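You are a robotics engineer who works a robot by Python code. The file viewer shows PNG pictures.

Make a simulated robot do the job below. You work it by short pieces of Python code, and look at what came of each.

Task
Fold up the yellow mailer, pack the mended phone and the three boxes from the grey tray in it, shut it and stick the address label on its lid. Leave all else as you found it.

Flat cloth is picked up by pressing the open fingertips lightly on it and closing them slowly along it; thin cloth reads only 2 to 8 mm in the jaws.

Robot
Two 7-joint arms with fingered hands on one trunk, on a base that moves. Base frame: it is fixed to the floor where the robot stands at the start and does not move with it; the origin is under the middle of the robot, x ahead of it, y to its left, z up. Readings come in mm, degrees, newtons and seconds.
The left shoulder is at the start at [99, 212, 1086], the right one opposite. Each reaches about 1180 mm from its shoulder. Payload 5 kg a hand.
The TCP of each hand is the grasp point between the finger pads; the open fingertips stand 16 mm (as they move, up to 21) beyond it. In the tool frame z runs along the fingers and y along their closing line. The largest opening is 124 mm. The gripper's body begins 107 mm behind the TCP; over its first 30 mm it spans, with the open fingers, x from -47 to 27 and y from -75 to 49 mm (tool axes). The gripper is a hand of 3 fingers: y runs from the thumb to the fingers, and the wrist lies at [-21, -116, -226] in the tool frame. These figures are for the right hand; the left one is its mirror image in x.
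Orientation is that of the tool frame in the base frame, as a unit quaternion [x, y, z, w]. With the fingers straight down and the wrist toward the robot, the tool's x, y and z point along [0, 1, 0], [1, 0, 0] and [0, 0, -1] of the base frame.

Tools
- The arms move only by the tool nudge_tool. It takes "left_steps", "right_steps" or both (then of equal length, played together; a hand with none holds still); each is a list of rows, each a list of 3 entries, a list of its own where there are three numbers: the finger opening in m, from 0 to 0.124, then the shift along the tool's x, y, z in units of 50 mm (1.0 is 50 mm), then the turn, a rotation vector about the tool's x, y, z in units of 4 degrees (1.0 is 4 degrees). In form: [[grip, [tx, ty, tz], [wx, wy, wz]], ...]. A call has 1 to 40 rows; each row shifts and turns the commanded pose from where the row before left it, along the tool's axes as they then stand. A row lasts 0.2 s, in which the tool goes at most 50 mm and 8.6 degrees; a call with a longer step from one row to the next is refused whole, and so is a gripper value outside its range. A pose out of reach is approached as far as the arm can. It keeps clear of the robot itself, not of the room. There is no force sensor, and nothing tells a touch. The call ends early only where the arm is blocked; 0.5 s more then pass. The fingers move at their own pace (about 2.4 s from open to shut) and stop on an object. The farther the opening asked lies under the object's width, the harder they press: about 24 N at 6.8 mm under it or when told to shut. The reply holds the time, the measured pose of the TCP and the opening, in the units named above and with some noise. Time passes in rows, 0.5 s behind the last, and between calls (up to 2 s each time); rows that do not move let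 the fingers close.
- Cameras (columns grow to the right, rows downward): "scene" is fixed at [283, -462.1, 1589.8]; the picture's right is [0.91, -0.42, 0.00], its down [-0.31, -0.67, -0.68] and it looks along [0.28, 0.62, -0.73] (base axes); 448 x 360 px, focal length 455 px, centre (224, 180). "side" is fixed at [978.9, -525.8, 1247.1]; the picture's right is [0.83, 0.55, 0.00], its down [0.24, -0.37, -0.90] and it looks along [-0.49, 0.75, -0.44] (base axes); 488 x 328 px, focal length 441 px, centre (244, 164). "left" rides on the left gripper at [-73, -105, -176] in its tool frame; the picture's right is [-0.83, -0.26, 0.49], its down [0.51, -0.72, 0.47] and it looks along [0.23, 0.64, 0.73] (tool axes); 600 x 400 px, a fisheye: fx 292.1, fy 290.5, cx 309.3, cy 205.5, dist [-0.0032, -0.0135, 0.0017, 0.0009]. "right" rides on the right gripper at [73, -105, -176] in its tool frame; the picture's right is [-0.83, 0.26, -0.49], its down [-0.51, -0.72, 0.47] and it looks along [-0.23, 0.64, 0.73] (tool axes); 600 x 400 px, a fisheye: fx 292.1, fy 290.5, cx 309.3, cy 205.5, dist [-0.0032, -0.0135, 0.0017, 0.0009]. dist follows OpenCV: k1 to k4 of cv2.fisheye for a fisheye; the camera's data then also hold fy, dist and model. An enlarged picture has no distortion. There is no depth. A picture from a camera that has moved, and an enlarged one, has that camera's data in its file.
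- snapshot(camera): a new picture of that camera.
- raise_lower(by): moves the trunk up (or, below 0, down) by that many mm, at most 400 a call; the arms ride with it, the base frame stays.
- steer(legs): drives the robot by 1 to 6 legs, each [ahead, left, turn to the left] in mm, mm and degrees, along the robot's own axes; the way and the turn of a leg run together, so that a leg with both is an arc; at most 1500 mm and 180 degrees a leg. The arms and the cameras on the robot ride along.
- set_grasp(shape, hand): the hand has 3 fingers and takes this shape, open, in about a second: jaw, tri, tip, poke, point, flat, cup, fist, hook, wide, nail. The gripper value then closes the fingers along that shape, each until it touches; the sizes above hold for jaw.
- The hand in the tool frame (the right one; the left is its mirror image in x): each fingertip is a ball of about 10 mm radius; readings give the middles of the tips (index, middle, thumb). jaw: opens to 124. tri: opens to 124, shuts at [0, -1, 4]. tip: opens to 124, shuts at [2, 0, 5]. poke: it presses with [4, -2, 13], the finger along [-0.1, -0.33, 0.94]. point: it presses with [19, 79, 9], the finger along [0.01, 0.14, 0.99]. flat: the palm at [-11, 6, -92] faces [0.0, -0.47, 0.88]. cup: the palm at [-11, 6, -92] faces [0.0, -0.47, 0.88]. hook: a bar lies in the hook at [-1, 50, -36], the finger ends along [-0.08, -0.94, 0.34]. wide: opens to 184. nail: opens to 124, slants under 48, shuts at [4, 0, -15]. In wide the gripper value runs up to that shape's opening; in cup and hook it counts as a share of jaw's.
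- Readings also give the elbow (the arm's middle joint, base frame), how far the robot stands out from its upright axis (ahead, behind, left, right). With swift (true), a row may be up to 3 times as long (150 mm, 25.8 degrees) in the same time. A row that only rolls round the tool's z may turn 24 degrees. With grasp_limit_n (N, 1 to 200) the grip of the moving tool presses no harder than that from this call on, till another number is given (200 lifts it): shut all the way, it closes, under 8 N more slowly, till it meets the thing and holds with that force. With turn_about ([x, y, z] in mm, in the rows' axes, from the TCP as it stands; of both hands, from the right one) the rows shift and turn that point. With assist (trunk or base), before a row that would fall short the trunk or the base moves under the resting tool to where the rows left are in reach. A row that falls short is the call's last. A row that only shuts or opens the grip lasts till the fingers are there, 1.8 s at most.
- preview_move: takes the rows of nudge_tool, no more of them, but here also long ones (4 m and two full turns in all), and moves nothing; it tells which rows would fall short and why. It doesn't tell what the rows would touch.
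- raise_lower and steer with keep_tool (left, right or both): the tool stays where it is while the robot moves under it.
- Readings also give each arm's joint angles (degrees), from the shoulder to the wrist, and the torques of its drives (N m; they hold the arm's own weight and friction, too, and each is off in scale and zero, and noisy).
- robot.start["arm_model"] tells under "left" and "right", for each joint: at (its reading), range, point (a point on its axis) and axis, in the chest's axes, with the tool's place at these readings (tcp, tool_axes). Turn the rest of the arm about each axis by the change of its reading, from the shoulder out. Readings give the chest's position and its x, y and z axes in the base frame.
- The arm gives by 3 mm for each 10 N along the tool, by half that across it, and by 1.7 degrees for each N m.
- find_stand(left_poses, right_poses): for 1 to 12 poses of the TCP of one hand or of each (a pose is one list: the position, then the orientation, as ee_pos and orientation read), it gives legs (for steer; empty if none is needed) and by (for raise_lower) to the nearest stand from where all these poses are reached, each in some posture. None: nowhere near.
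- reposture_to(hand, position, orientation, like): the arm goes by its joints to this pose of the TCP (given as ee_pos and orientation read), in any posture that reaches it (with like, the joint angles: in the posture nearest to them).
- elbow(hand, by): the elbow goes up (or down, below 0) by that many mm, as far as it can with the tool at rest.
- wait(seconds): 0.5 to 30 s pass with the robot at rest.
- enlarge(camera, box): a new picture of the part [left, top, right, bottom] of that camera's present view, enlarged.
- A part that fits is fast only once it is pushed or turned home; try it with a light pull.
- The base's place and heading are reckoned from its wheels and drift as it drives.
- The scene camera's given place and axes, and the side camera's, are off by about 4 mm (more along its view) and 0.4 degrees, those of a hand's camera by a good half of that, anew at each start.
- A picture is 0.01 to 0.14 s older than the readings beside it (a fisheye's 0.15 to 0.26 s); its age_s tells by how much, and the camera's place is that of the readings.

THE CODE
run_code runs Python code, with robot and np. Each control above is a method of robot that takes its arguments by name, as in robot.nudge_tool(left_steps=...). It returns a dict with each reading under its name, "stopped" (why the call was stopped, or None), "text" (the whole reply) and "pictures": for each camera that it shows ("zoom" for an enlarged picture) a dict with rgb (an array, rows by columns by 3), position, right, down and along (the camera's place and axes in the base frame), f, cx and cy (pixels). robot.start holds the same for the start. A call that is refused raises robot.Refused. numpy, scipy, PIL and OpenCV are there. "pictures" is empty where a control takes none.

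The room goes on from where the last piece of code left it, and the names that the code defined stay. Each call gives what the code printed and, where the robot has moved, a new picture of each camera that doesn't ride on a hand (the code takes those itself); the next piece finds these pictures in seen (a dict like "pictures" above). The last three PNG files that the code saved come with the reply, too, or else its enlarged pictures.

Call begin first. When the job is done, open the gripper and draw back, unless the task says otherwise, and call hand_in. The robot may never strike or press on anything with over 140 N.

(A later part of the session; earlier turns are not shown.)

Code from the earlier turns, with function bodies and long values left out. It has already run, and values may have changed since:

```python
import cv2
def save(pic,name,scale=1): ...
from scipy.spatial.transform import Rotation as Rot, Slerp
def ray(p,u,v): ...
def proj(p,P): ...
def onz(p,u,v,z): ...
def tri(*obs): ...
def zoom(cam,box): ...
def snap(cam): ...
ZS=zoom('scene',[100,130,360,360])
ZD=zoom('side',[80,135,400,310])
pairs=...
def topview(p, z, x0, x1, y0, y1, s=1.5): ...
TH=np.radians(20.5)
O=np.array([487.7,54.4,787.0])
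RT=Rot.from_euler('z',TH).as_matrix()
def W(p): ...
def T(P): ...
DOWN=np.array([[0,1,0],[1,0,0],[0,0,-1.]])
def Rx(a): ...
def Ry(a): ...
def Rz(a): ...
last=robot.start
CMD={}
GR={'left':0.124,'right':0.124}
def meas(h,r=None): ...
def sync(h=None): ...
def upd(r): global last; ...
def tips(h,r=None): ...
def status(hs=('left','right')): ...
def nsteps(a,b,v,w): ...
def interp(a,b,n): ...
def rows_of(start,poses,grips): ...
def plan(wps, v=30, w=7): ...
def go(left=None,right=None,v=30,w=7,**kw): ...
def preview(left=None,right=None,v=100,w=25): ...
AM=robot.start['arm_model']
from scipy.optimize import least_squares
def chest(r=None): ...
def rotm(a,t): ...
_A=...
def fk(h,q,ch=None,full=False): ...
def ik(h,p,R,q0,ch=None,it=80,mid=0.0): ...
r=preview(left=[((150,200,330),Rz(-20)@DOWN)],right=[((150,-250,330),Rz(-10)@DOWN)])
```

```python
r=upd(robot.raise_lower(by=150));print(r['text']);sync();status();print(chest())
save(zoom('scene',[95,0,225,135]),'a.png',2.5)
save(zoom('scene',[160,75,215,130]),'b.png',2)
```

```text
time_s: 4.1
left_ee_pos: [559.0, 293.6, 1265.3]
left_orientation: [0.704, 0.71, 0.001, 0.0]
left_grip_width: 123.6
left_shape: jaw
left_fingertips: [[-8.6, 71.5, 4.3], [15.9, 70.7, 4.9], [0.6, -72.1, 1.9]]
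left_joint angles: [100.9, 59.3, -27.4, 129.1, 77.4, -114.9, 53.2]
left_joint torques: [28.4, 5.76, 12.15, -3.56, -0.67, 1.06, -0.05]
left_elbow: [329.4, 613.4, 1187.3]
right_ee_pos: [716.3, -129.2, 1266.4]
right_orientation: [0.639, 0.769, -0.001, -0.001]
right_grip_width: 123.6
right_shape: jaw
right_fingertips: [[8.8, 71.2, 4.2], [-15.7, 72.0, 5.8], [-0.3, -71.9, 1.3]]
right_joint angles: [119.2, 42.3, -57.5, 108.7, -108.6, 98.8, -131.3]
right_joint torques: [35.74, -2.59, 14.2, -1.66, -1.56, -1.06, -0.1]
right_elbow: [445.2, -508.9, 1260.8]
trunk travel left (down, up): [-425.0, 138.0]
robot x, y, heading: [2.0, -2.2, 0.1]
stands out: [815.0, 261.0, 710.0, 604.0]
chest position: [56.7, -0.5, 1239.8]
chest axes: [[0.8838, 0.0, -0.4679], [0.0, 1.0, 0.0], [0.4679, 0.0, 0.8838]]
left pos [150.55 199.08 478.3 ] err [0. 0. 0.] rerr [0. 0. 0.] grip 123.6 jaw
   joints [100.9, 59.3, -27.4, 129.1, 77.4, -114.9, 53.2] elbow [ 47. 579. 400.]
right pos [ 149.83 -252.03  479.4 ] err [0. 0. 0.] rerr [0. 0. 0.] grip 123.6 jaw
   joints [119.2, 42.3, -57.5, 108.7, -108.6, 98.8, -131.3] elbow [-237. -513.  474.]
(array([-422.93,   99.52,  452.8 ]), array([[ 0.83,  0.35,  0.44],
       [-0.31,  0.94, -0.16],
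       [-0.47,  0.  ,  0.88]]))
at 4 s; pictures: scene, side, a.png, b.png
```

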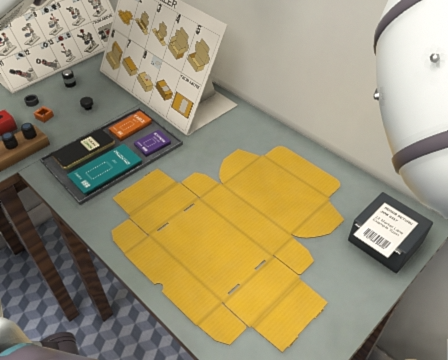

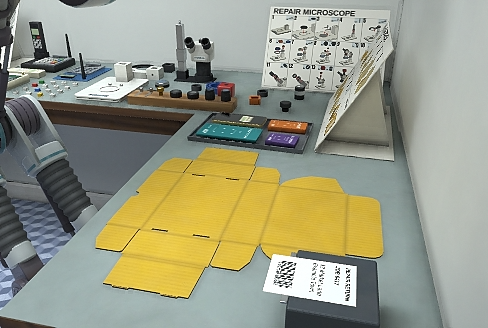

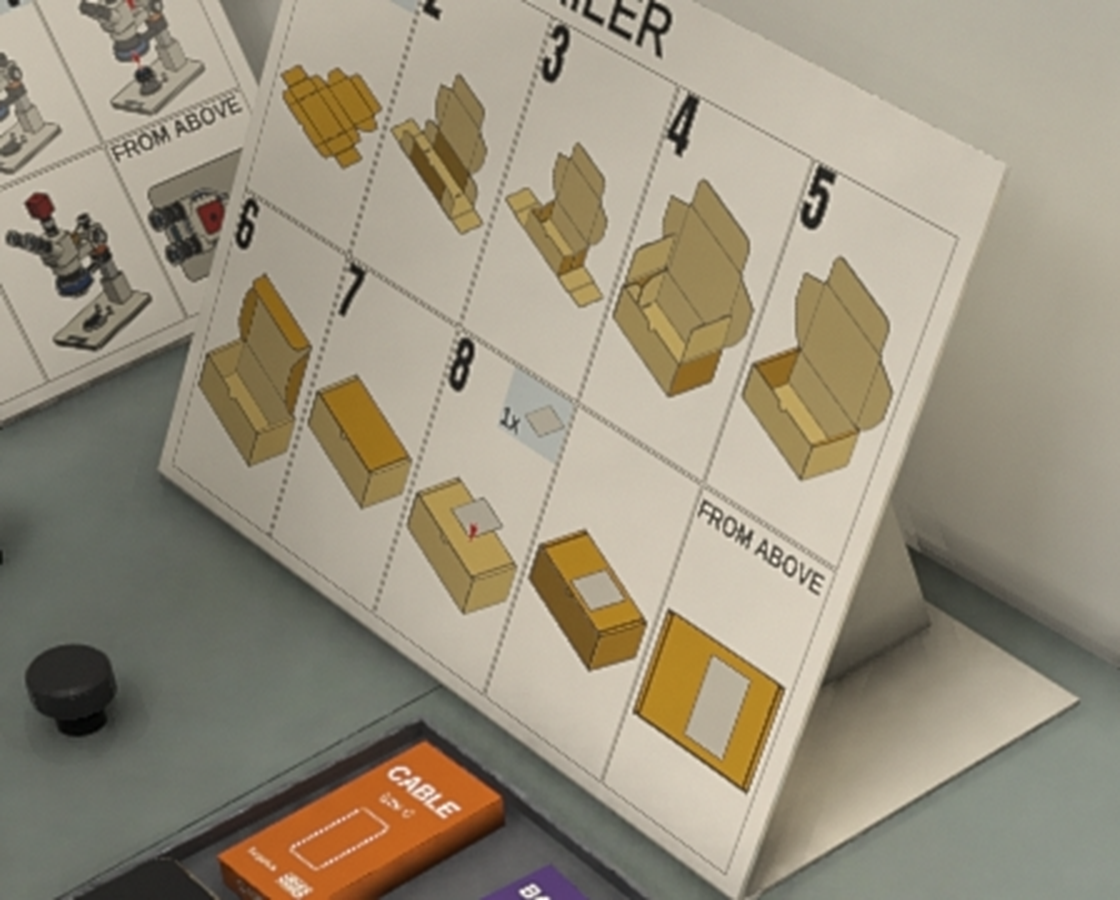

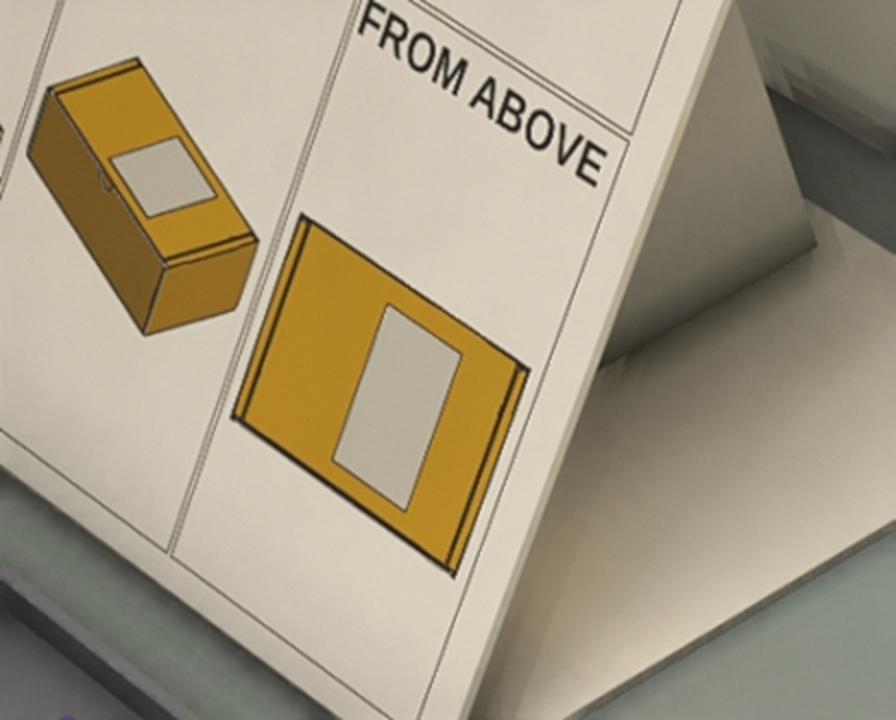

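```python
SC0=snap('scene');SD0=snap('side')
def Ori(yaw=0,pitch=0,roll=0):
    # pitch: fingers tilt forward (toward tool y's heading); roll about heading
    return Rz(yaw)@Rx(roll)@Ry(-pitch)@DOWN
print(Ori(0,90))
r=preview(right=[((-50,-500,480),Ori(-60,0)),((-350,-700,450),Ori(-130,0))]); print(r['text'])
```

```text
[[ 0.  0.  1.]
 [ 1.  0.  0.]
 [ 0.  1. -0.]]
right hand would fall short: row 6, 7, 8 (row 6: joint 1, 6 at its end (1 is at the shoulder); short by 66.0 mm and 13.0 degrees; another posture of the arm reaches the last pose; with assist the robot looks for a place from which the rows are in reach)
right fingertips at the last pose, as now bent (base frame): [[388.0, -792.0, 1233.0], [364.0, -785.0, 1232.0], [427.0, -654.0, 1235.0]]
at 4 s; pictures: scene, side
```

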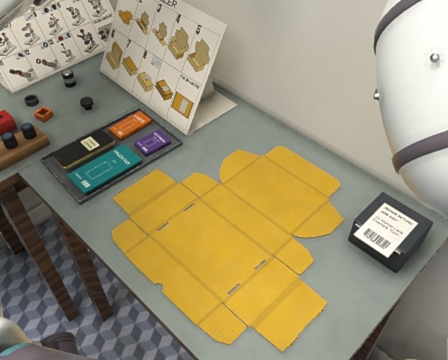

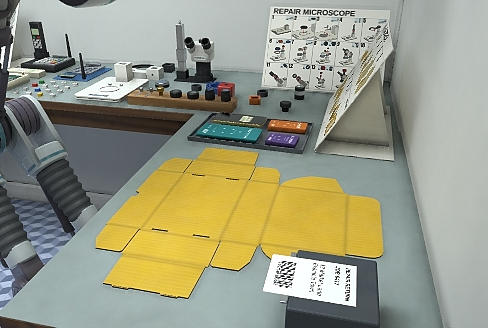

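```python
for wp in ([((-50,-450,350),Ori(-50,0)),((-300,-650,250),Ori(-110,0))],[((-50,-450,330),Ori(-40,10)),((-300,-750,250),Ori(-100,20))],[((-50,-450,330),Ori(-40,10)),((-250,-700,200),Ori(-90,0))]):
    r=preview(right=wp); print(r['text'][:300])
```

```text
every row is in reach
right fingertips at the last pose, as now bent (base frame): [[443.0, -729.0, 1033.0], [418.0, -730.0, 1032.0], [433.0, -586.0, 1035.0]]
every row is in reach
right fingertips at the last pose, as now bent (base frame): [[489.0, -817.0, 1058.0], [465.0, -823.0, 1057.0], [456.0, -686.0, 1011.0]]
every row is in reach
right fingertips at the last pose, as now bent (base frame): [[531.0, -751.0, 984.0], [508.0, -760.0, 983.0], [472.0, -620.0, 986.0]]
at 4 s; pictures: scene, side
```

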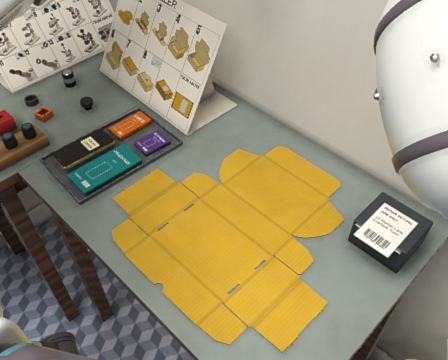

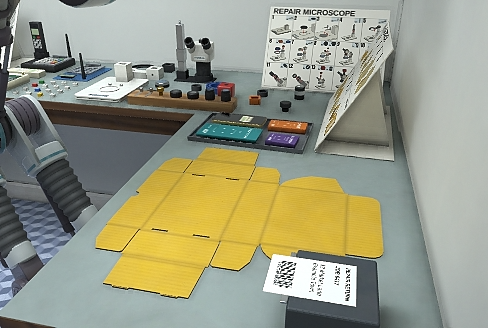

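```python
go(right=[((-50,-450,350),Ori(-50,0))]);status(['right'])
save(snap('right'),'r.png',2)
```

```text
right pos [ -52.03 -449.55  350.1 ] err [-2.03  0.45  0.1 ] rerr [-0.05 -0.36  0.17] grip 123.7 jaw
   joints [104.9, 76.2, -56.2, 130.6, -116.1, 101.1, -105.1] elbow [-508. -583.  432.]
at 7 s; pictures: scene, side, r.png
```

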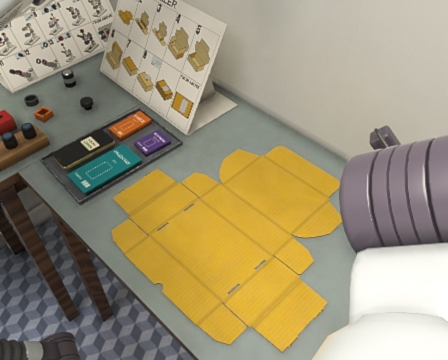

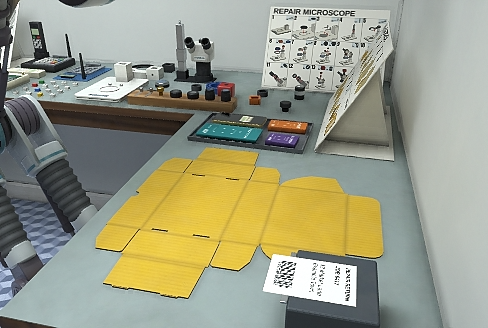

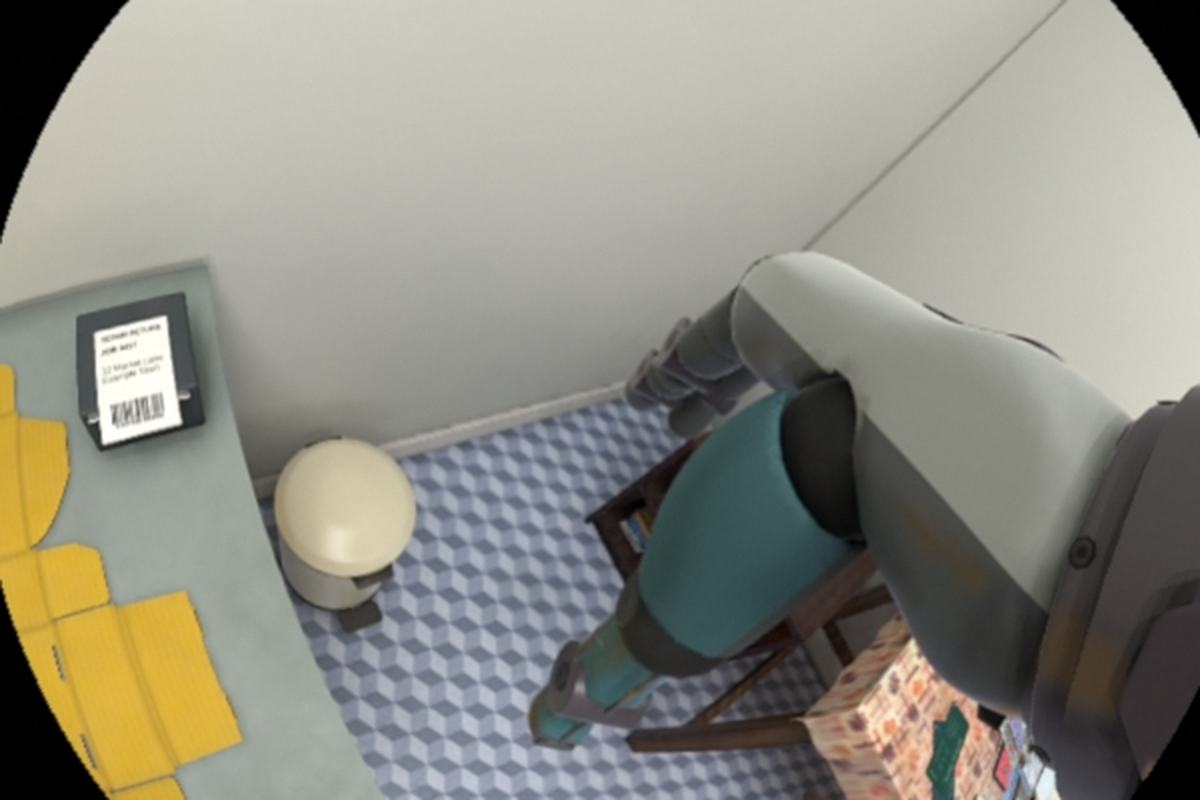

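```python
R1=snap('right')
print(T(onz(R1,316,371,0)),T(onz(R1,295,260,0)),T(onz(R1,403,360,750)),T(onz(R1,180,308,0)))
go(right=[((-250,-550,280),Ori(-105,0))]);status(['right'])
R1=snap('right');save(R1,'r.png',2)
```

```text
[-473.4  -984.81 -787.  ] [   94.04 -1196.96  -787.  ] [-370.69 -841.57  -37.  ] [  89.3  -532.06 -787.  ]
right pos [-250.77 -549.37  280.6 ] err [-0.77  0.63  0.6 ] rerr [-0.07 -0.22 -0.11] grip 123.7 jaw
   joints [101.7, 97.0, -65.6, 136.3, -115.4, 113.6, -63.6] elbow [-667. -546.  468.]
at 9 s; pictures: scene, side, r.png
```

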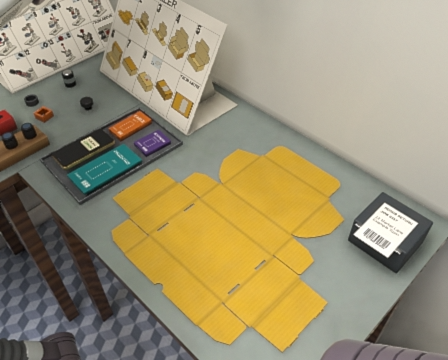

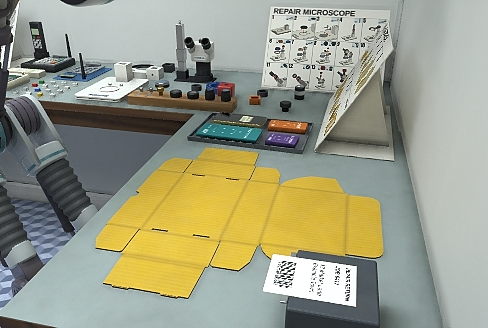

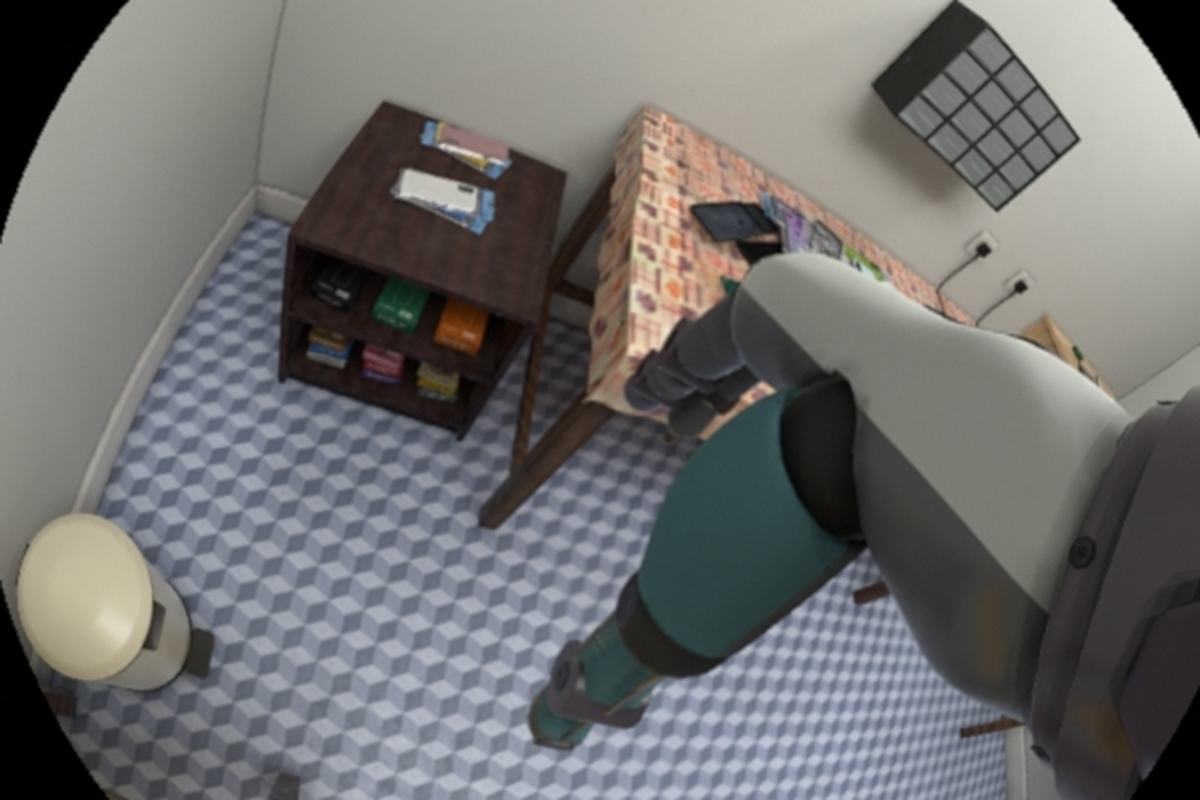

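```python
print(T(onz(R1,505,380,0)),T(onz(R1,430,300,0)))
go(right=[((-50,-400,350),Ori(-40,0)),((0,-300,380),Ori(-20,10))]);status(['right'])
r=upd(robot.steer(legs=[[-90,-125,0],[0,0,20.4]]));print(r['text']);sync();status();print(chest())
```

```text
[-2902.85  -246.14  -787.  ] [-1795.63  -974.48  -787.  ]
right pos [  -0.75 -298.12  379.3 ] err [-0.75  1.88 -0.7 ] rerr [ 0.01 -0.15 -0.25] grip 123.7 jaw
   joints [109.6, 65.9, -56.7, 138.8, -117.6, 92.3, -114.3] elbow [-418. -580.  427.]
time_s: 15.8
left_ee_pos: [332.3, 342.2, 1266.0]
left_orientation: [0.569, 0.822, 0.002, 0.0]
left_grip_width: 123.7
left_shape: jaw
left_fingertips: [[-8.6, 71.5, 4.3], [15.9, 71.1, 4.7], [0.6, -72.1, 1.9]]
left_joint angles: [101.7, 59.0, -27.3, 128.8, 77.6, -115.4, 53.2]
left_joint torques: [28.29, 5.7, 11.69, -3.78, -0.82, 1.09, -0.09]
left_elbow: [14.8, 565.6, 1182.8]
right_ee_pos: [543.5, -133.1, 1167.6]
right_orientation: [0.57, 0.817, 0.071, 0.05]
right_grip_width: 123.7
right_shape: jaw
right_fingertips: [[8.8, 71.2, 4.2], [-15.7, 72.0, 5.8], [-0.3, -71.9, 1.3]]
right_joint angles: [109.6, 66.0, -56.7, 138.9, -117.5, 92.3, -114.3]
right_joint torques: [22.12, 1.5, 12.53, -2.24, -1.93, -1.06, 0.0]
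right_elbow: [407.1, -622.3, 1212.5]
trunk travel left (down, up): [-421.0, 142.0]
robot x, y, heading: [-92.5, -124.2, 19.8]
stands out: [682.0, 263.0, 709.0, 721.0]
chest position: [-36.1, -105.4, 1235.7]
chest axes: [[0.8282, 0.3019, -0.4722], [-0.3422, 0.9396, 0.0004], [0.4438, 0.1613, 0.8815]]
left pos [-44.77 324.   479.  ] err [0. 0. 0.] rerr [0. 0. 0.] grip 123.7 jaw
   joints [101.7, 59.0, -27.3, 128.8, 77.6, -115.4, 53.2] elbow [-264.  644.  396.]
right pos [ -13.4  -195.17  380.6 ] err [0. 0. 0.] rerr [0. 0. 0.] grip 123.7 jaw
   joints [109.6, 66.0, -56.7, 138.9, -117.5, 92.3, -114.3] elbow [-312. -606.  426.]
(array([-546.59,   33.76,  448.7 ]), array([[ 0.88,  0.01,  0.47],
       [-0.01,  1.  , -0.  ],
       [-0.47,  0.  ,  0.88]]))
at 16 s; pictures: scene, side
```

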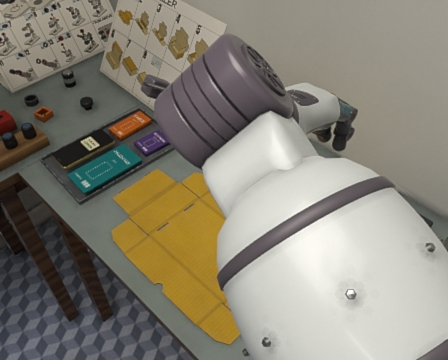

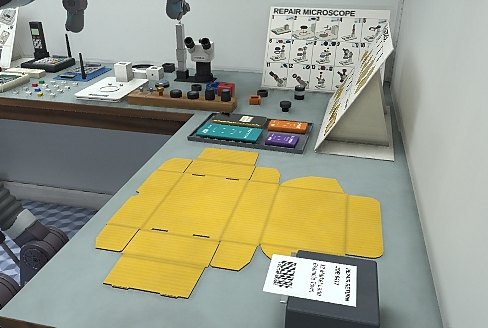

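```python
VIEWS=[]
def grab(h,keep=True):
    r=robot.snapshot(camera=h);p=r['pictures'][h];p['hand']=h
    p['pose']=meas(h,r) if h+'_ee_pos' in r else meas(h)
    if keep: VIEWS.append(p)
    return p
def mosaic(ims,cols=2,scale=1):
    ims=[i['rgb'] if isinstance(i,dict) else i for i in ims]
    H=max(i.shape[0] for i in ims);Wd=max(i.shape[1] for i in ims);rows=(len(ims)+cols-1)//cols
    out=np.zeros((H*rows,Wd*cols,3),np.uint8)
    for k,i in enumerate(ims): out[(k//cols)*H:(k//cols)*H+i.shape[0],(k%cols)*Wd:(k%cols)*Wd+i.shape[1]]=i
    return out
seq=[(((-30,250,250),Ori(0,0)),((-30,-250,250),Ori(0,0))),
     (((-60,220,150),Ori(-25,0)),((-60,-220,150),Ori(25,0))),
     (((80,200,130),Ori(-20,-10)),((80,-200,130),Ori(20,-10))),
     (((-90,180,120),Ori(10,10)),((-90,-180,120),Ori(-10,10)))]
for l,rr in seq:
    pr=preview(left=[l],right=[rr])
    if 'short' in pr['text']: print(pr['text'][:400]); continue
    go(left=[l],right=[rr]);upd(robot.wait(seconds=0.5));status()
    grab('left');grab('right')
save(mosaic(VIEWS),'a.png')
```

```text
left pos [-29.52 250.29 251.  ] err [0.48 0.29 1.  ] rerr [ 0.13 -0.19  0.12] grip 123.7 jaw
   joints [88.4, 63.7, -50.5, 140.1, 55.8, -94.0, 65.8] elbow [-307.  663.  341.]
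right pos [ -30.55 -248.75  250.8 ] err [-0.55  1.25  0.8 ] rerr [ 0.04 -0.25 -0.14] grip 123.7 jaw
   joints [97.1, 75.6, -61.3, 138.1, -119.8, 80.8, -118.9] elbow [-389. -633.  402.]
left pos [-60.43 219.57 151.3 ] err [-0.43 -0.43  1.3 ] rerr [-0.11 -0.04  0.04] grip 123.7 jaw
   joints [77.3, 68.5, -55.9, 140.7, 52.1, -70.6, 45.3] elbow [-359.  679.  322.]
right pos [ -59.38 -220.79  148.6 ] err [ 0.62 -0.79 -1.4 ] rerr [ 0.09 -0.24 -0.06] grip 123.7 jaw
   joints [86.3, 79.3, -66.7, 138.2, -122.2, 58.2, -140.8] elbow [-422. -642.  388.]
left pos [ 79.78 201.1  132.1 ] err [-0.22  1.1   2.1 ] rerr [-0.02  0.25  0.16] grip 123.7 jaw
   joints [86.5, 51.0, -59.1, 115.9, 58.2, -81.6, 37.7] elbow [-242.  597.  287.]
right pos [  79.98 -198.69  130.  ] err [-0.02  1.31  0.  ] rerr [0.06 0.03 0.12] grip 123.7 jaw
   joints [94.7, 59.5, -69.8, 115.0, -115.5, 71.7, -145.8] elbow [-280. -573.  344.]
left hand would fall short: row 2 (row 2: joint 4 at its end (1 is at the shoulder); short by 35.0 mm and 7.0 degrees; the last pose is in reach with the trunk moved by 100.0 mm; with assist the robot looks for a place from which the rows are in reach)
right hand would fall short: row 2 (row 2: joint 4 at its end (1 is at the shoulder); short by 36.0 mm and 8.0 degrees; the last pose is in reach w
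at 23 s; pictures: scene, side, a.png
```

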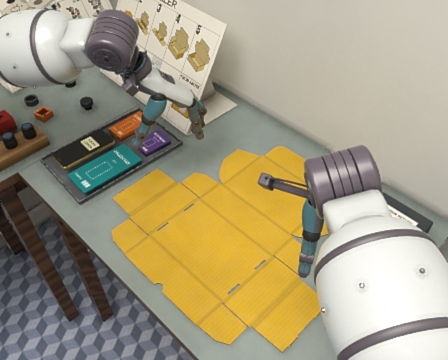

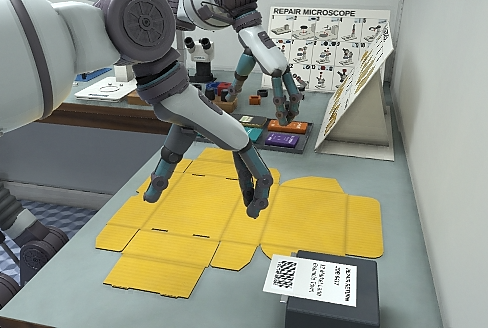

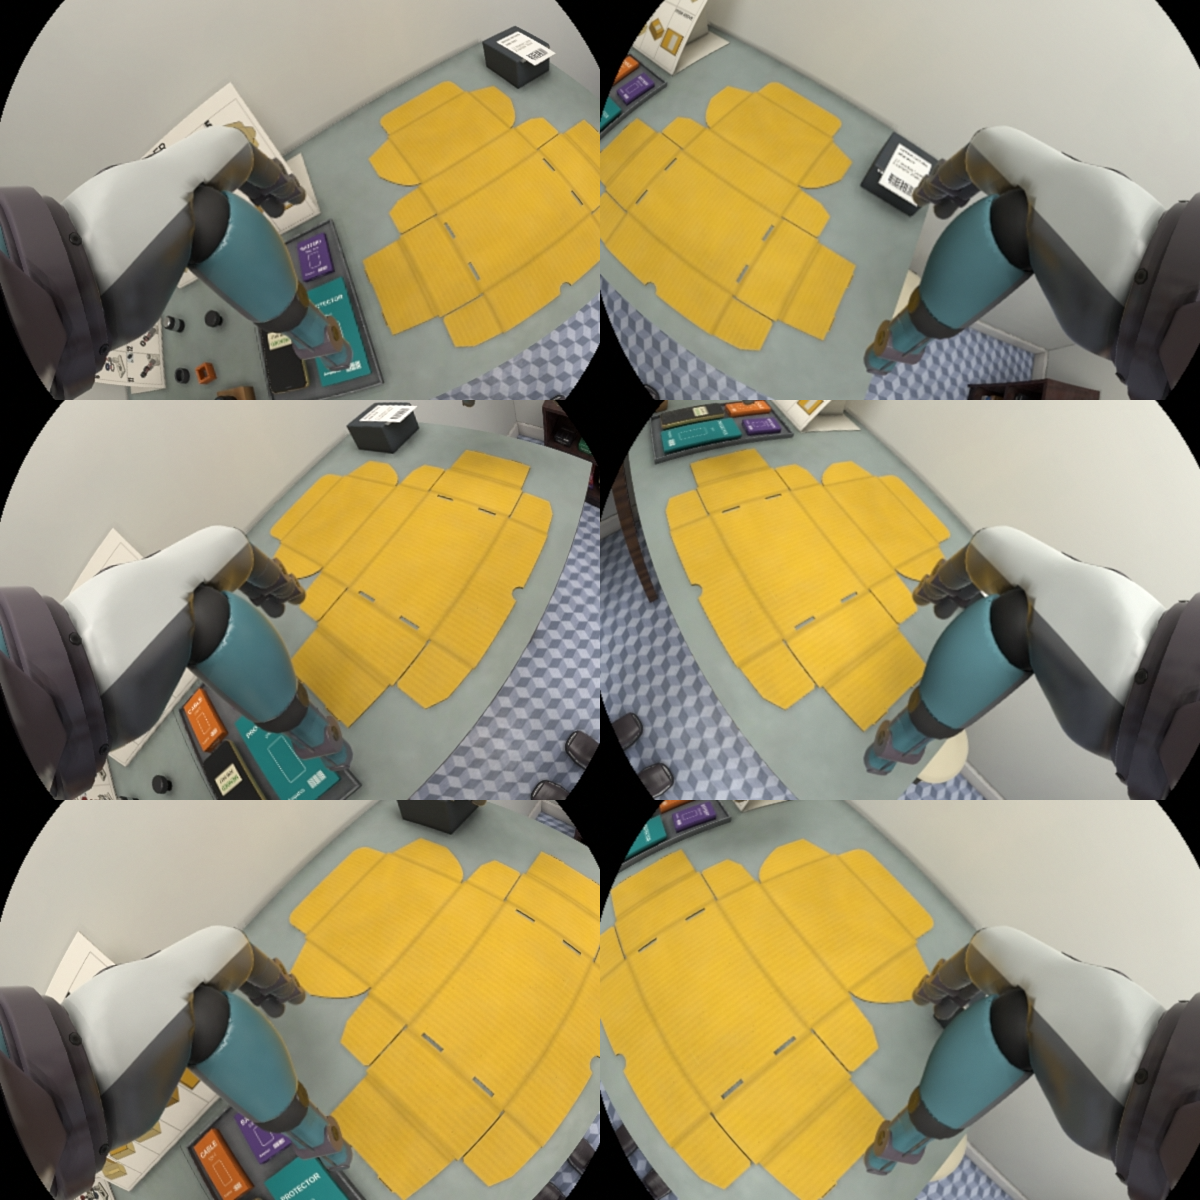

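```python
go(left=[((80,200,200),Ori(-20,0))],right=[((80,-200,200),Ori(20,0))])
upd(robot.steer(legs=[[-90,0,0]]));upd(robot.raise_lower(by=50));sync();status();print(chest(),last['robot x, y, heading'])
VIEWS=[]
seq=[(((-30,250,250),Ori(0,0)),((-30,-250,250),Ori(0,0))),
     (((-60,220,150),Ori(-25,0)),((-60,-220,150),Ori(25,0))),
     (((80,200,130),Ori(-20,-10)),((80,-200,130),Ori(20,-10))),
     (((-90,180,120),Ori(10,10)),((-90,-180,120),Ori(-10,10))),
     (((-40,170,110),Ori(-55,0)),((-40,-170,110),Ori(55,0)))]
for l,rr in seq:
    pr=preview(left=[l],right=[rr])
    if 'short' in pr['text']: print(pr['text'][:400]); continue
    go(left=[l],right=[rr]);upd(robot.wait(seconds=0.5));status()
    grab('left');grab('right')
save(mosaic(VIEWS),'a.png')
```

```text
left pos [ -8.55 197.29 249.7 ] err [0. 0. 0.] rerr [0. 0. 0.] grip 123.7 jaw
   joints [71.1, 46.4, -39.3, 120.4, 51.2, -86.8, 32.9] elbow [-353.  575.  280.]
right pos [ -11.22 -199.61  250.5 ] err [0. 0. 0.] rerr [0. 0. 0.] grip 123.7 jaw
   joints [81.7, 60.1, -53.9, 119.1, -119.3, 72.5, -147.1] elbow [-405. -579.  373.]
(array([-648.22,   34.92,  501.4 ]), array([[ 0.92,  0.01,  0.4 ],
       [-0.01,  1.  , -0.  ],
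       [-0.4 ,  0.  ,  0.92]])) [-172.3, -157.4, 20.1]
left pos [-30.79 250.02 252.4 ] err [-0.79  0.02  2.4 ] rerr [ 0.16 -0.03 -0.3 ] grip 123.7 jaw
   joints [68.3, 50.0, -37.3, 125.6, 43.4, -95.2, 50.1] elbow [-377.  597.  283.]
right pos [ -28.42 -250.19  248.9 ] err [ 1.58 -0.19 -1.1 ] rerr [-0.38 -0.26  0.12] grip 123.7 jaw
   joints [79.9, 64.0, -53.1, 123.6, -128.1, 80.0, -127.6] elbow [-431. -596.  380.]
left pos [-59.42 223.14 150.1 ] err [0.58 3.14 0.1 ] rerr [ 0.3  -0.13  0.04] grip 123.7 jaw
   joints [58.3, 53.8, -39.8, 124.9, 48.1, -74.4, 28.9] elbow [-430.  616.  263.]
right pos [ -58.88 -220.01  149.  ] err [ 1.12 -0.01 -1.  ] rerr [-0.24 -0.09 -0.06] grip 123.7 jaw
   joints [71.5, 66.5, -57.2, 122.5, -124.2, 59.9, -150.3] elbow [-462. -603.  361.]
left pos [ 83.32 203.72 130.  ] err [3.32 3.72 0.  ] rerr [ 0.39 -0.17 -0.29] grip 123.7 jaw
   joints [72.2, 37.7, -45.9, 97.7, 48.9, -82.8, 21.8] elbow [-313.  517.  253.]
right pos [  79.82 -197.99  129.4 ] err [-0.18  2.01 -0.6 ] rerr [-0.42 -0.13  0.16] grip 123.7 jaw
   joints [81.6, 47.5, -60.4, 96.7, -120.6, 72.2, -157.4] elbow [-335. -513.  328.]
left pos [-89.75 181.42 119.6 ] err [ 0.25  1.42 -0.4 ] rerr [ 0.22 -0.03 -0.1 ] grip 123.8 jaw
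   joints [52.8, 43.6, -48.3, 133.9, 8.7, -95.7, 67.0] elbow [-430.  555.  187.]
right pos [ -89.28 -179.39  120.9 ] err [0.72 0.61 0.9 ] rerr [-0.04 -0.02  0.09] grip 123.7 jaw
   joints [63.9, 58.1, -60.5, 134.1, -163.1, 85.0, -103.3] elbow [-443. -569.  290.]
right hand would fall short: row 3 (row 3: joint 7 at its end (1 is at the shoulder); short by 5.0 mm and 6.0 degrees; another posture of the arm reaches the last pose; with assist the robot looks for a place from which the rows are in reach)
left fingertips at the last pose, as now bent (base frame): [[444.0, 154.0, 894.0], [459.0, 174.0, 893.0], [331.0, 242.0, 896.0]]
right fingertips at the las
at 36 s; pictures: scene, side, a.png
```

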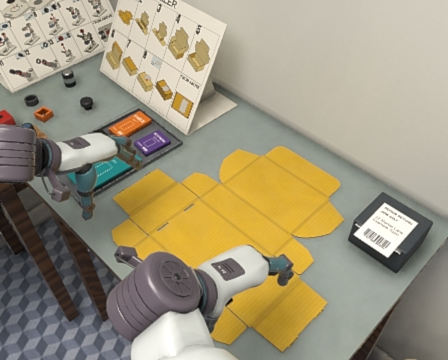

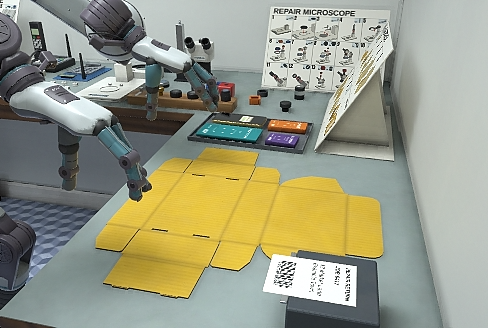

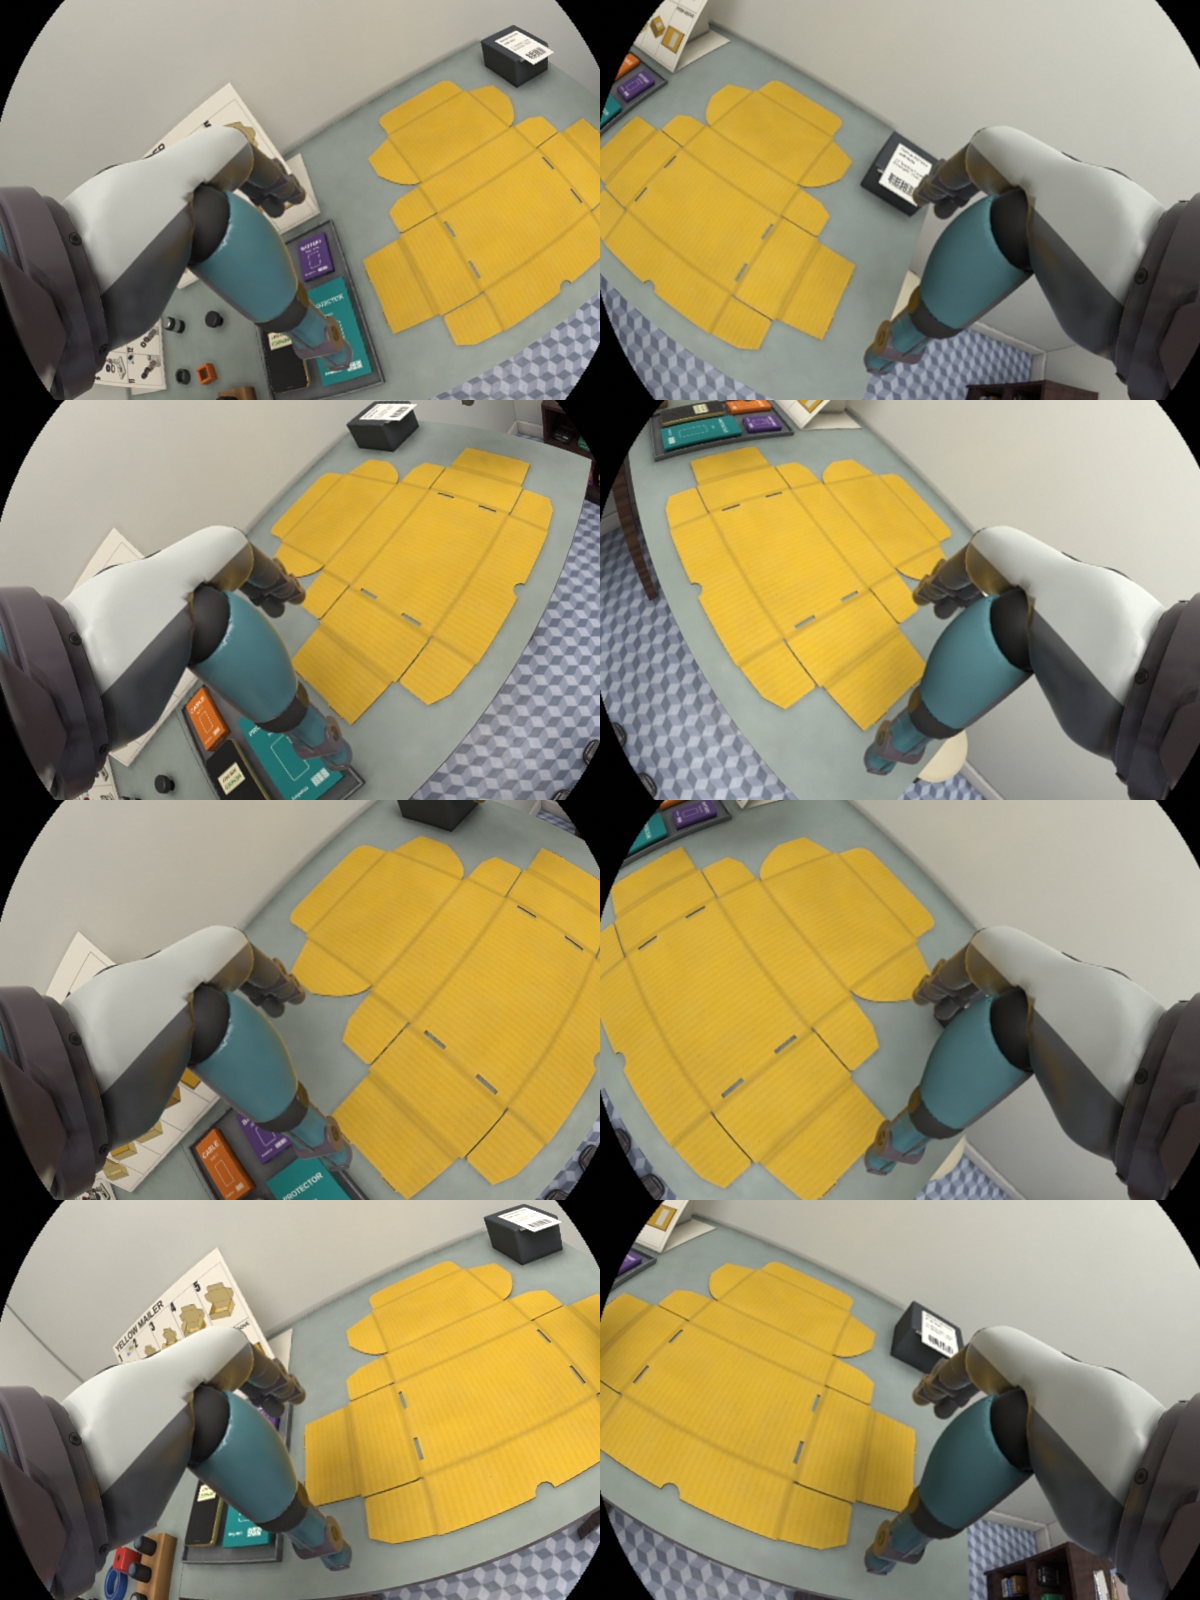

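```python
def tv(p,z,u0,u1,v0,v1,s=2,grid=True,step=50):
    us=u1-(np.arange(int((u1-u0)*s))+0.5)/s; vs=v1-(np.arange(int((v1-v0)*s))+0.5)/s
    U,V=np.meshgrid(us,vs,indexing='ij')
    uv=proj(p,W(np.stack([U,V,np.full_like(U,z)],-1))).astype(np.float32)-0.5
    im=np.ascontiguousarray(cv2.remap(p['rgb'],uv[...,0],uv[...,1],cv2.INTER_CUBIC))
    if grid:
        for x in range(int(np.ceil(u0/step))*step,int(u1)+1,step):
            r=int((u1-x)*s);cv2.line(im,(0,r),(12,r),(255,0,0),1);cv2.putText(im,str(x),(14,r+4),0,0.4,(255,0,0),1)
            for y in range(int(np.ceil(v0/step))*step,int(v1)+1,step):
                c=int((v1-y)*s);cv2.drawMarker(im,(c,r),(255,0,0),cv2.MARKER_CROSS,5,1)
        for y in range(int(np.ceil(v0/step))*step,int(v1)+1,step):
            c=int((v1-y)*s);cv2.line(im,(c,0),(c,12),(255,0,0),1);cv2.putText(im,str(y),(c-12,24),0,0.4,(255,0,0),1)
    return im
def yel(im):
    f=im.astype(np.float32); return np.clip(((f[...,0]+f[...,1])/2-f[...,2]),0,None)
ZS['hand']='scene';ZD['hand']='side'
box=(-180,400,-290,290)
ref=tv(ZS,1,*box,s=2,grid=False)
save(tv(ZS,1,*box,s=2),'a.png'); save(tv(VIEWS[4],1,*box,s=2),'b.png'); save(tv(VIEWS[5],1,*box,s=2),'c.png')
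```

```text
at 36 s; pictures: a.png, b.png, c.png
```

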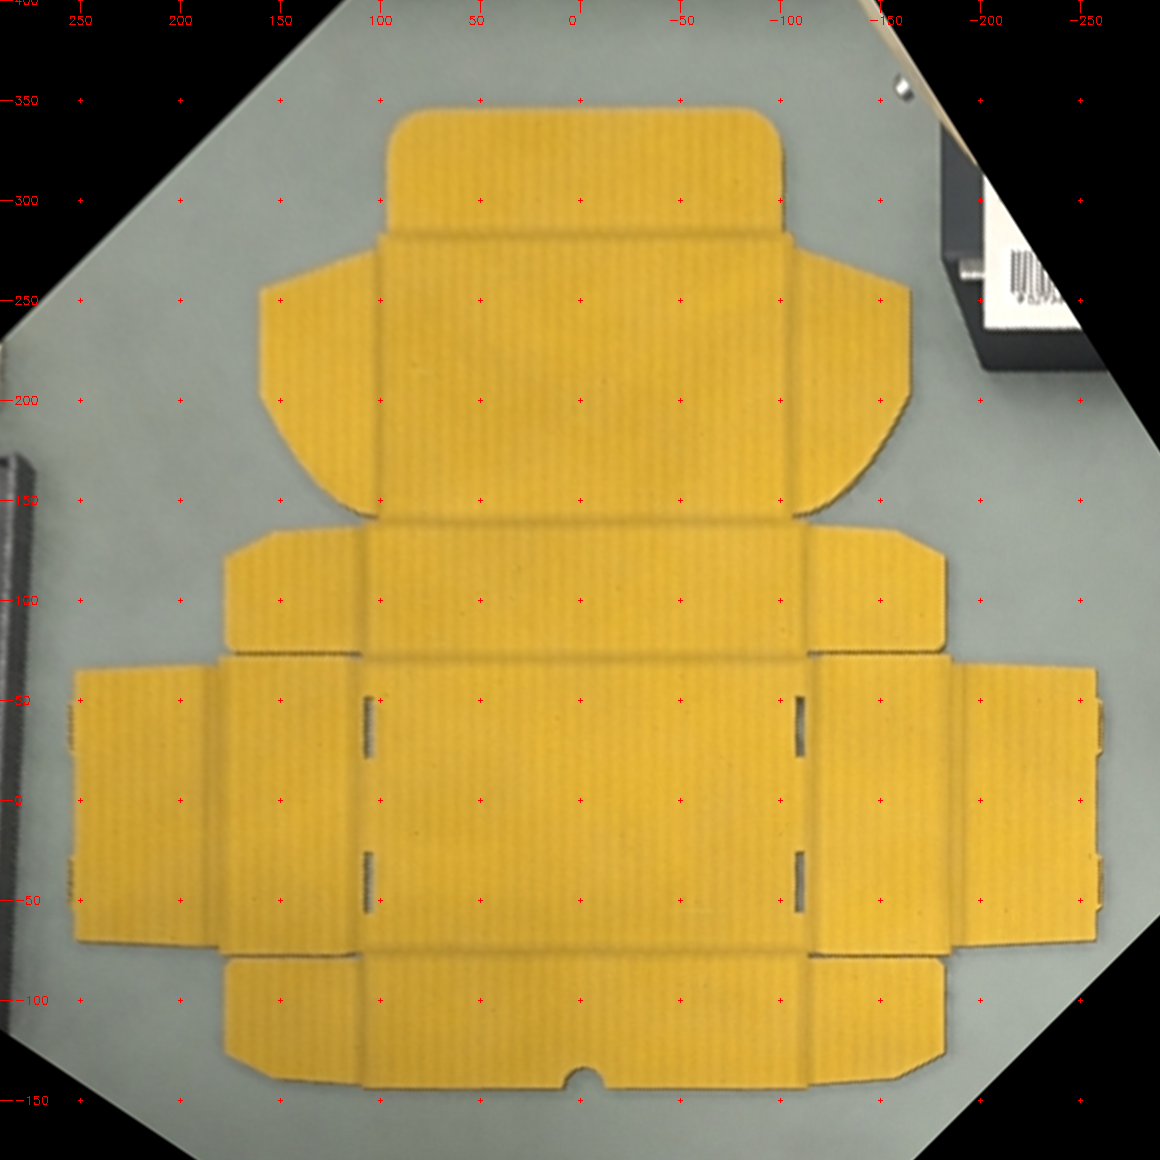

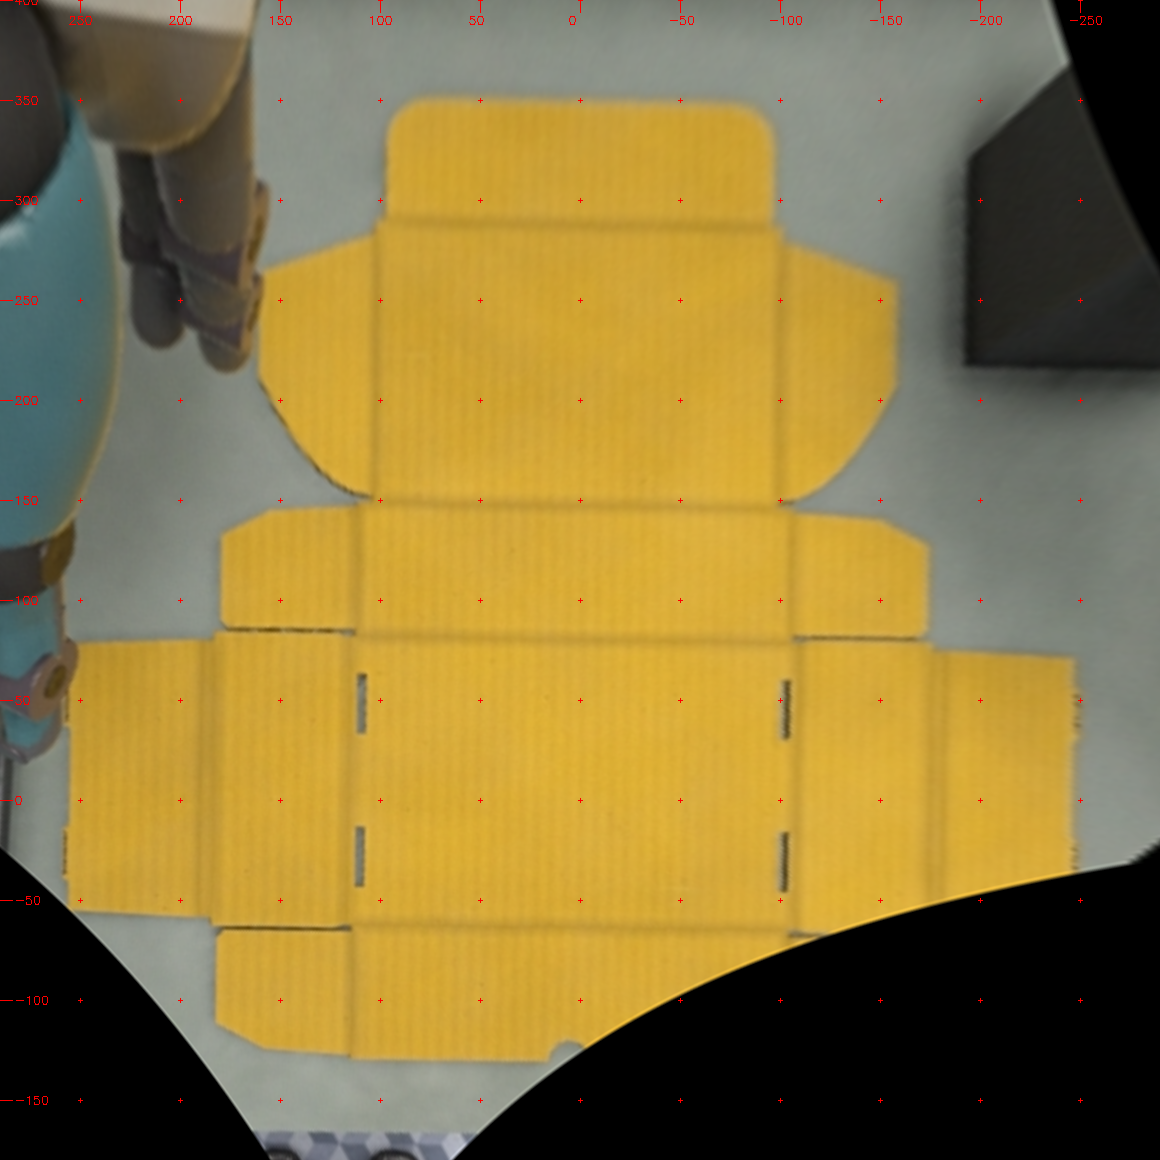

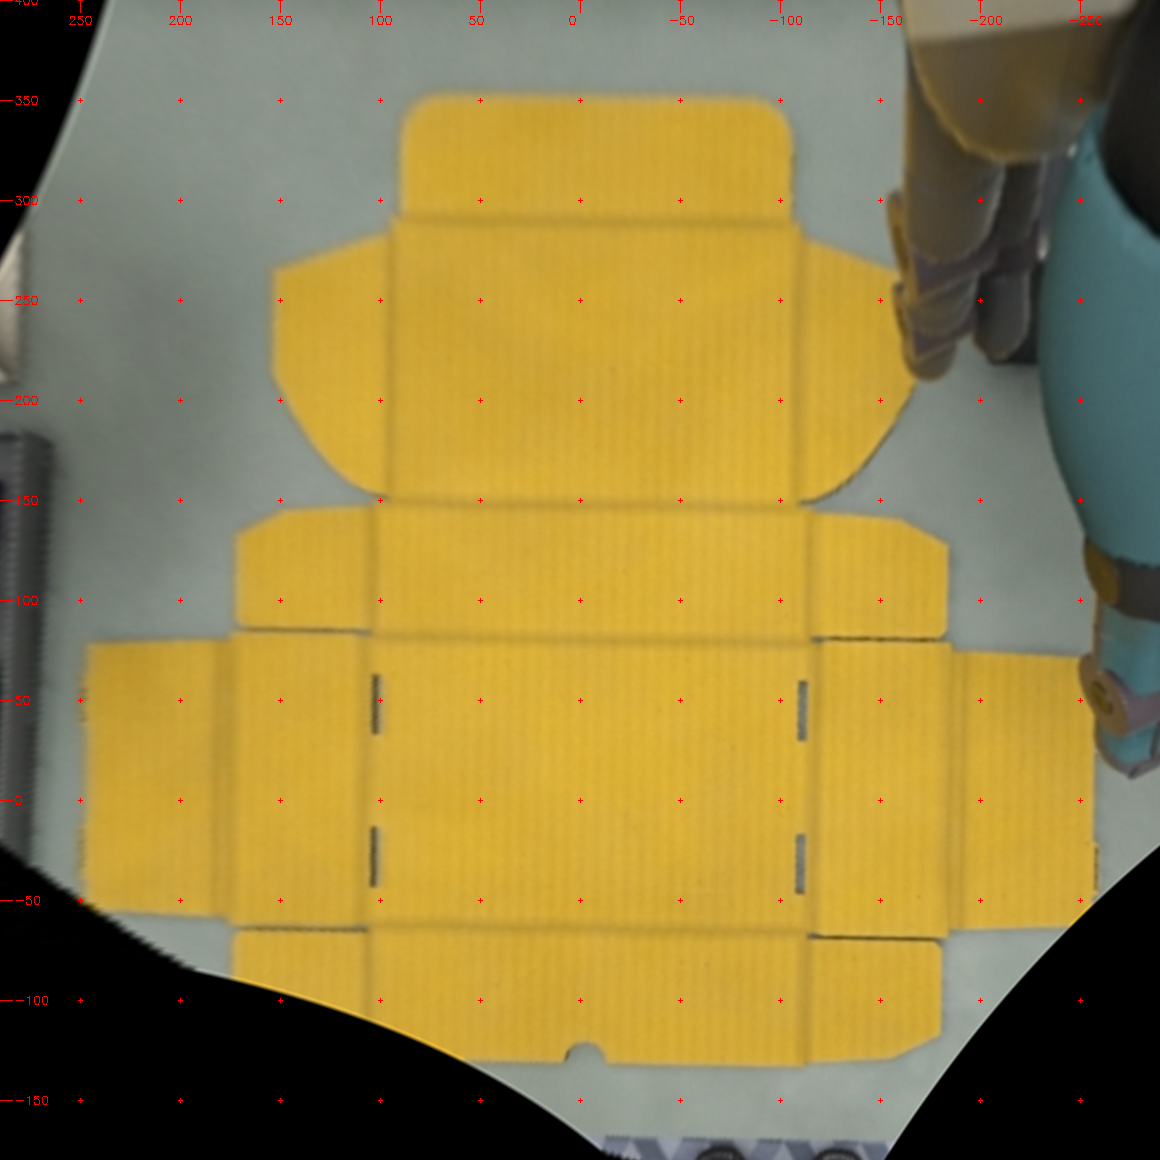

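```python
feats=[(36,106),(-41,106),(36,-110),(-41,-110),(-136,-2),(-143,109),(-133,168),(-133,-172),(-70,252),(65,252),(-70,-257),(66,-257),(128,168),(128,-172),(142,106),(142,-110),(255,160),(255,-164),(338,90),(338,-94),(283,100),(283,-104),(73,180),(73,-184),(-77,180),(-77,-184)]
CAL={k:np.zeros(6) for k in ('left','right','scene','side')}
def corr(p,c):
    q=dict(p);M=np.stack([p['right'],p['down'],p['along']],1)
    U_,_,V_=np.linalg.svd(M);M=U_@V_
    M2=M@Rot.from_rotvec(np.radians(c[3:])).as_matrix()
    q['position']=p['position']+M@c[:3];q['right'],q['down'],q['along']=M2.T;return q
def match(views,z=-3):
    obs=[];Y0=cv2.GaussianBlur(yel(ref),(0,0),1.2)
    for vi,p in enumerate(views):
        pc=corr(p,CAL[p['hand']]);im=tv(pc,z,*box,s=2,grid=False);Y=cv2.GaussianBlur(yel(im),(0,0),1.2)
        for fi,(u,v) in enumerate(feats):
            r=int((box[1]-u)*2);c=int((box[3]-v)*2);a=36;m=40
            if r-a-m<0 or c-a-m<0 : m=min(r,c)-a
            t=Y0[r-a:r+a,c-a:c+a];w=Y[r-a-m:r+a+m,c-a-m:c+a+m]
            res=cv2.matchTemplate(w,t,cv2.TM_CCOEFF_NORMED);_,mx,_,(j,i)=cv2.minMaxLoc(res)
            if mx<0.85 or i in(0,res.shape[0]-1) or j in (0,res.shape[1]-1): continue
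            if (im[r-a-m+i:r+a-m+i,c-a-m+j:c+a-m+j].sum(-1)==0).any(): continue
            di=(res[i-1,j]-res[i+1,j])/(2*(res[i-1,j]-2*mx+res[i+1,j]));dj=(res[i,j-1]-res[i,j+1])/(2*(res[i,j-1]-2*mx+res[i,j+1]))
            P=W([u-(i+di-m)/2,v-(j+dj-m)/2,z]);obs.append((vi,fi,proj(pc,P)))
    return obs
ALL=VIEWS+[ZS,ZD]
keys=['left','right','scene','side']
def ba(obs):
    def f(x):
        cs={k:x[6*i:6*i+6] for i,k in enumerate(keys)};z=x[24];P=np.c_[x[25:].reshape(-1,2),np.full(len(feats),z)]
        pr=[proj(corr(p,cs[p['hand']]),W(P)) for p in ALL]
        r=[(pr[vi][fi]-uv)/0.5 for vi,fi,uv in obs]
        pri=[cs[k]/(np.array([2.5]*3+[0.3]*3) if k in('left','right') else np.array([15]*3+[1]*3)) for k in keys]
        return np.r_[np.ravel(r),np.ravel(pri),(x[25:]-np.ravel(feats))/100]
    x0=np.r_[np.zeros(24),0,np.ravel(feats)];s=least_squares(f,x0,loss='soft_l1')
    print('n',len(obs),'rms px',np.sqrt(np.mean(s.fun[:2*len(obs)]**2))*0.5,'z',s.x[24])
    for i,k in enumerate(keys): CAL[k]=s.x[6*i:6*i+6];print(k,CAL[k])
    return s.x[24],s.x[25:].reshape(-1,2)
obs=match(ALL);zz,PP=ba(obs);obs=match(ALL,zz);zz,PP=ba(obs);print(PP[:5])
```

```text
n 215 rms px 0.5852399232465377 z -5.39756876205406
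left [ 2.4   4.87 -4.56  0.22  0.04 -0.37]
right [ 0.6  -0.13 -3.49 -0.13 -0.38 -0.31]
scene [1.27 1.13 0.25 0.12 0.18 0.47]
side [-1.09  2.4  -0.26 -0.37  0.16 -0.07]
n 219 rms px 0.9048104263453067 z -5.481798643241288
left [ 2.59  5.01 -4.57  0.22  0.02 -0.36]
right [ 0.47  0.01 -3.39 -0.13 -0.38 -0.31]
scene [1.35 1.5  0.46 0.13 0.18 0.49]
side [-2.39  2.29  0.45 -0.38  0.24 -0.08]
[[  43.86  109.12]
 [ -33.78  109.88]
 [  41.3  -109.4 ]
 [ -36.13 -108.75]
 [-130.77    1.6 ]]
at 36 s; pictures: none, as the robot has not moved
```

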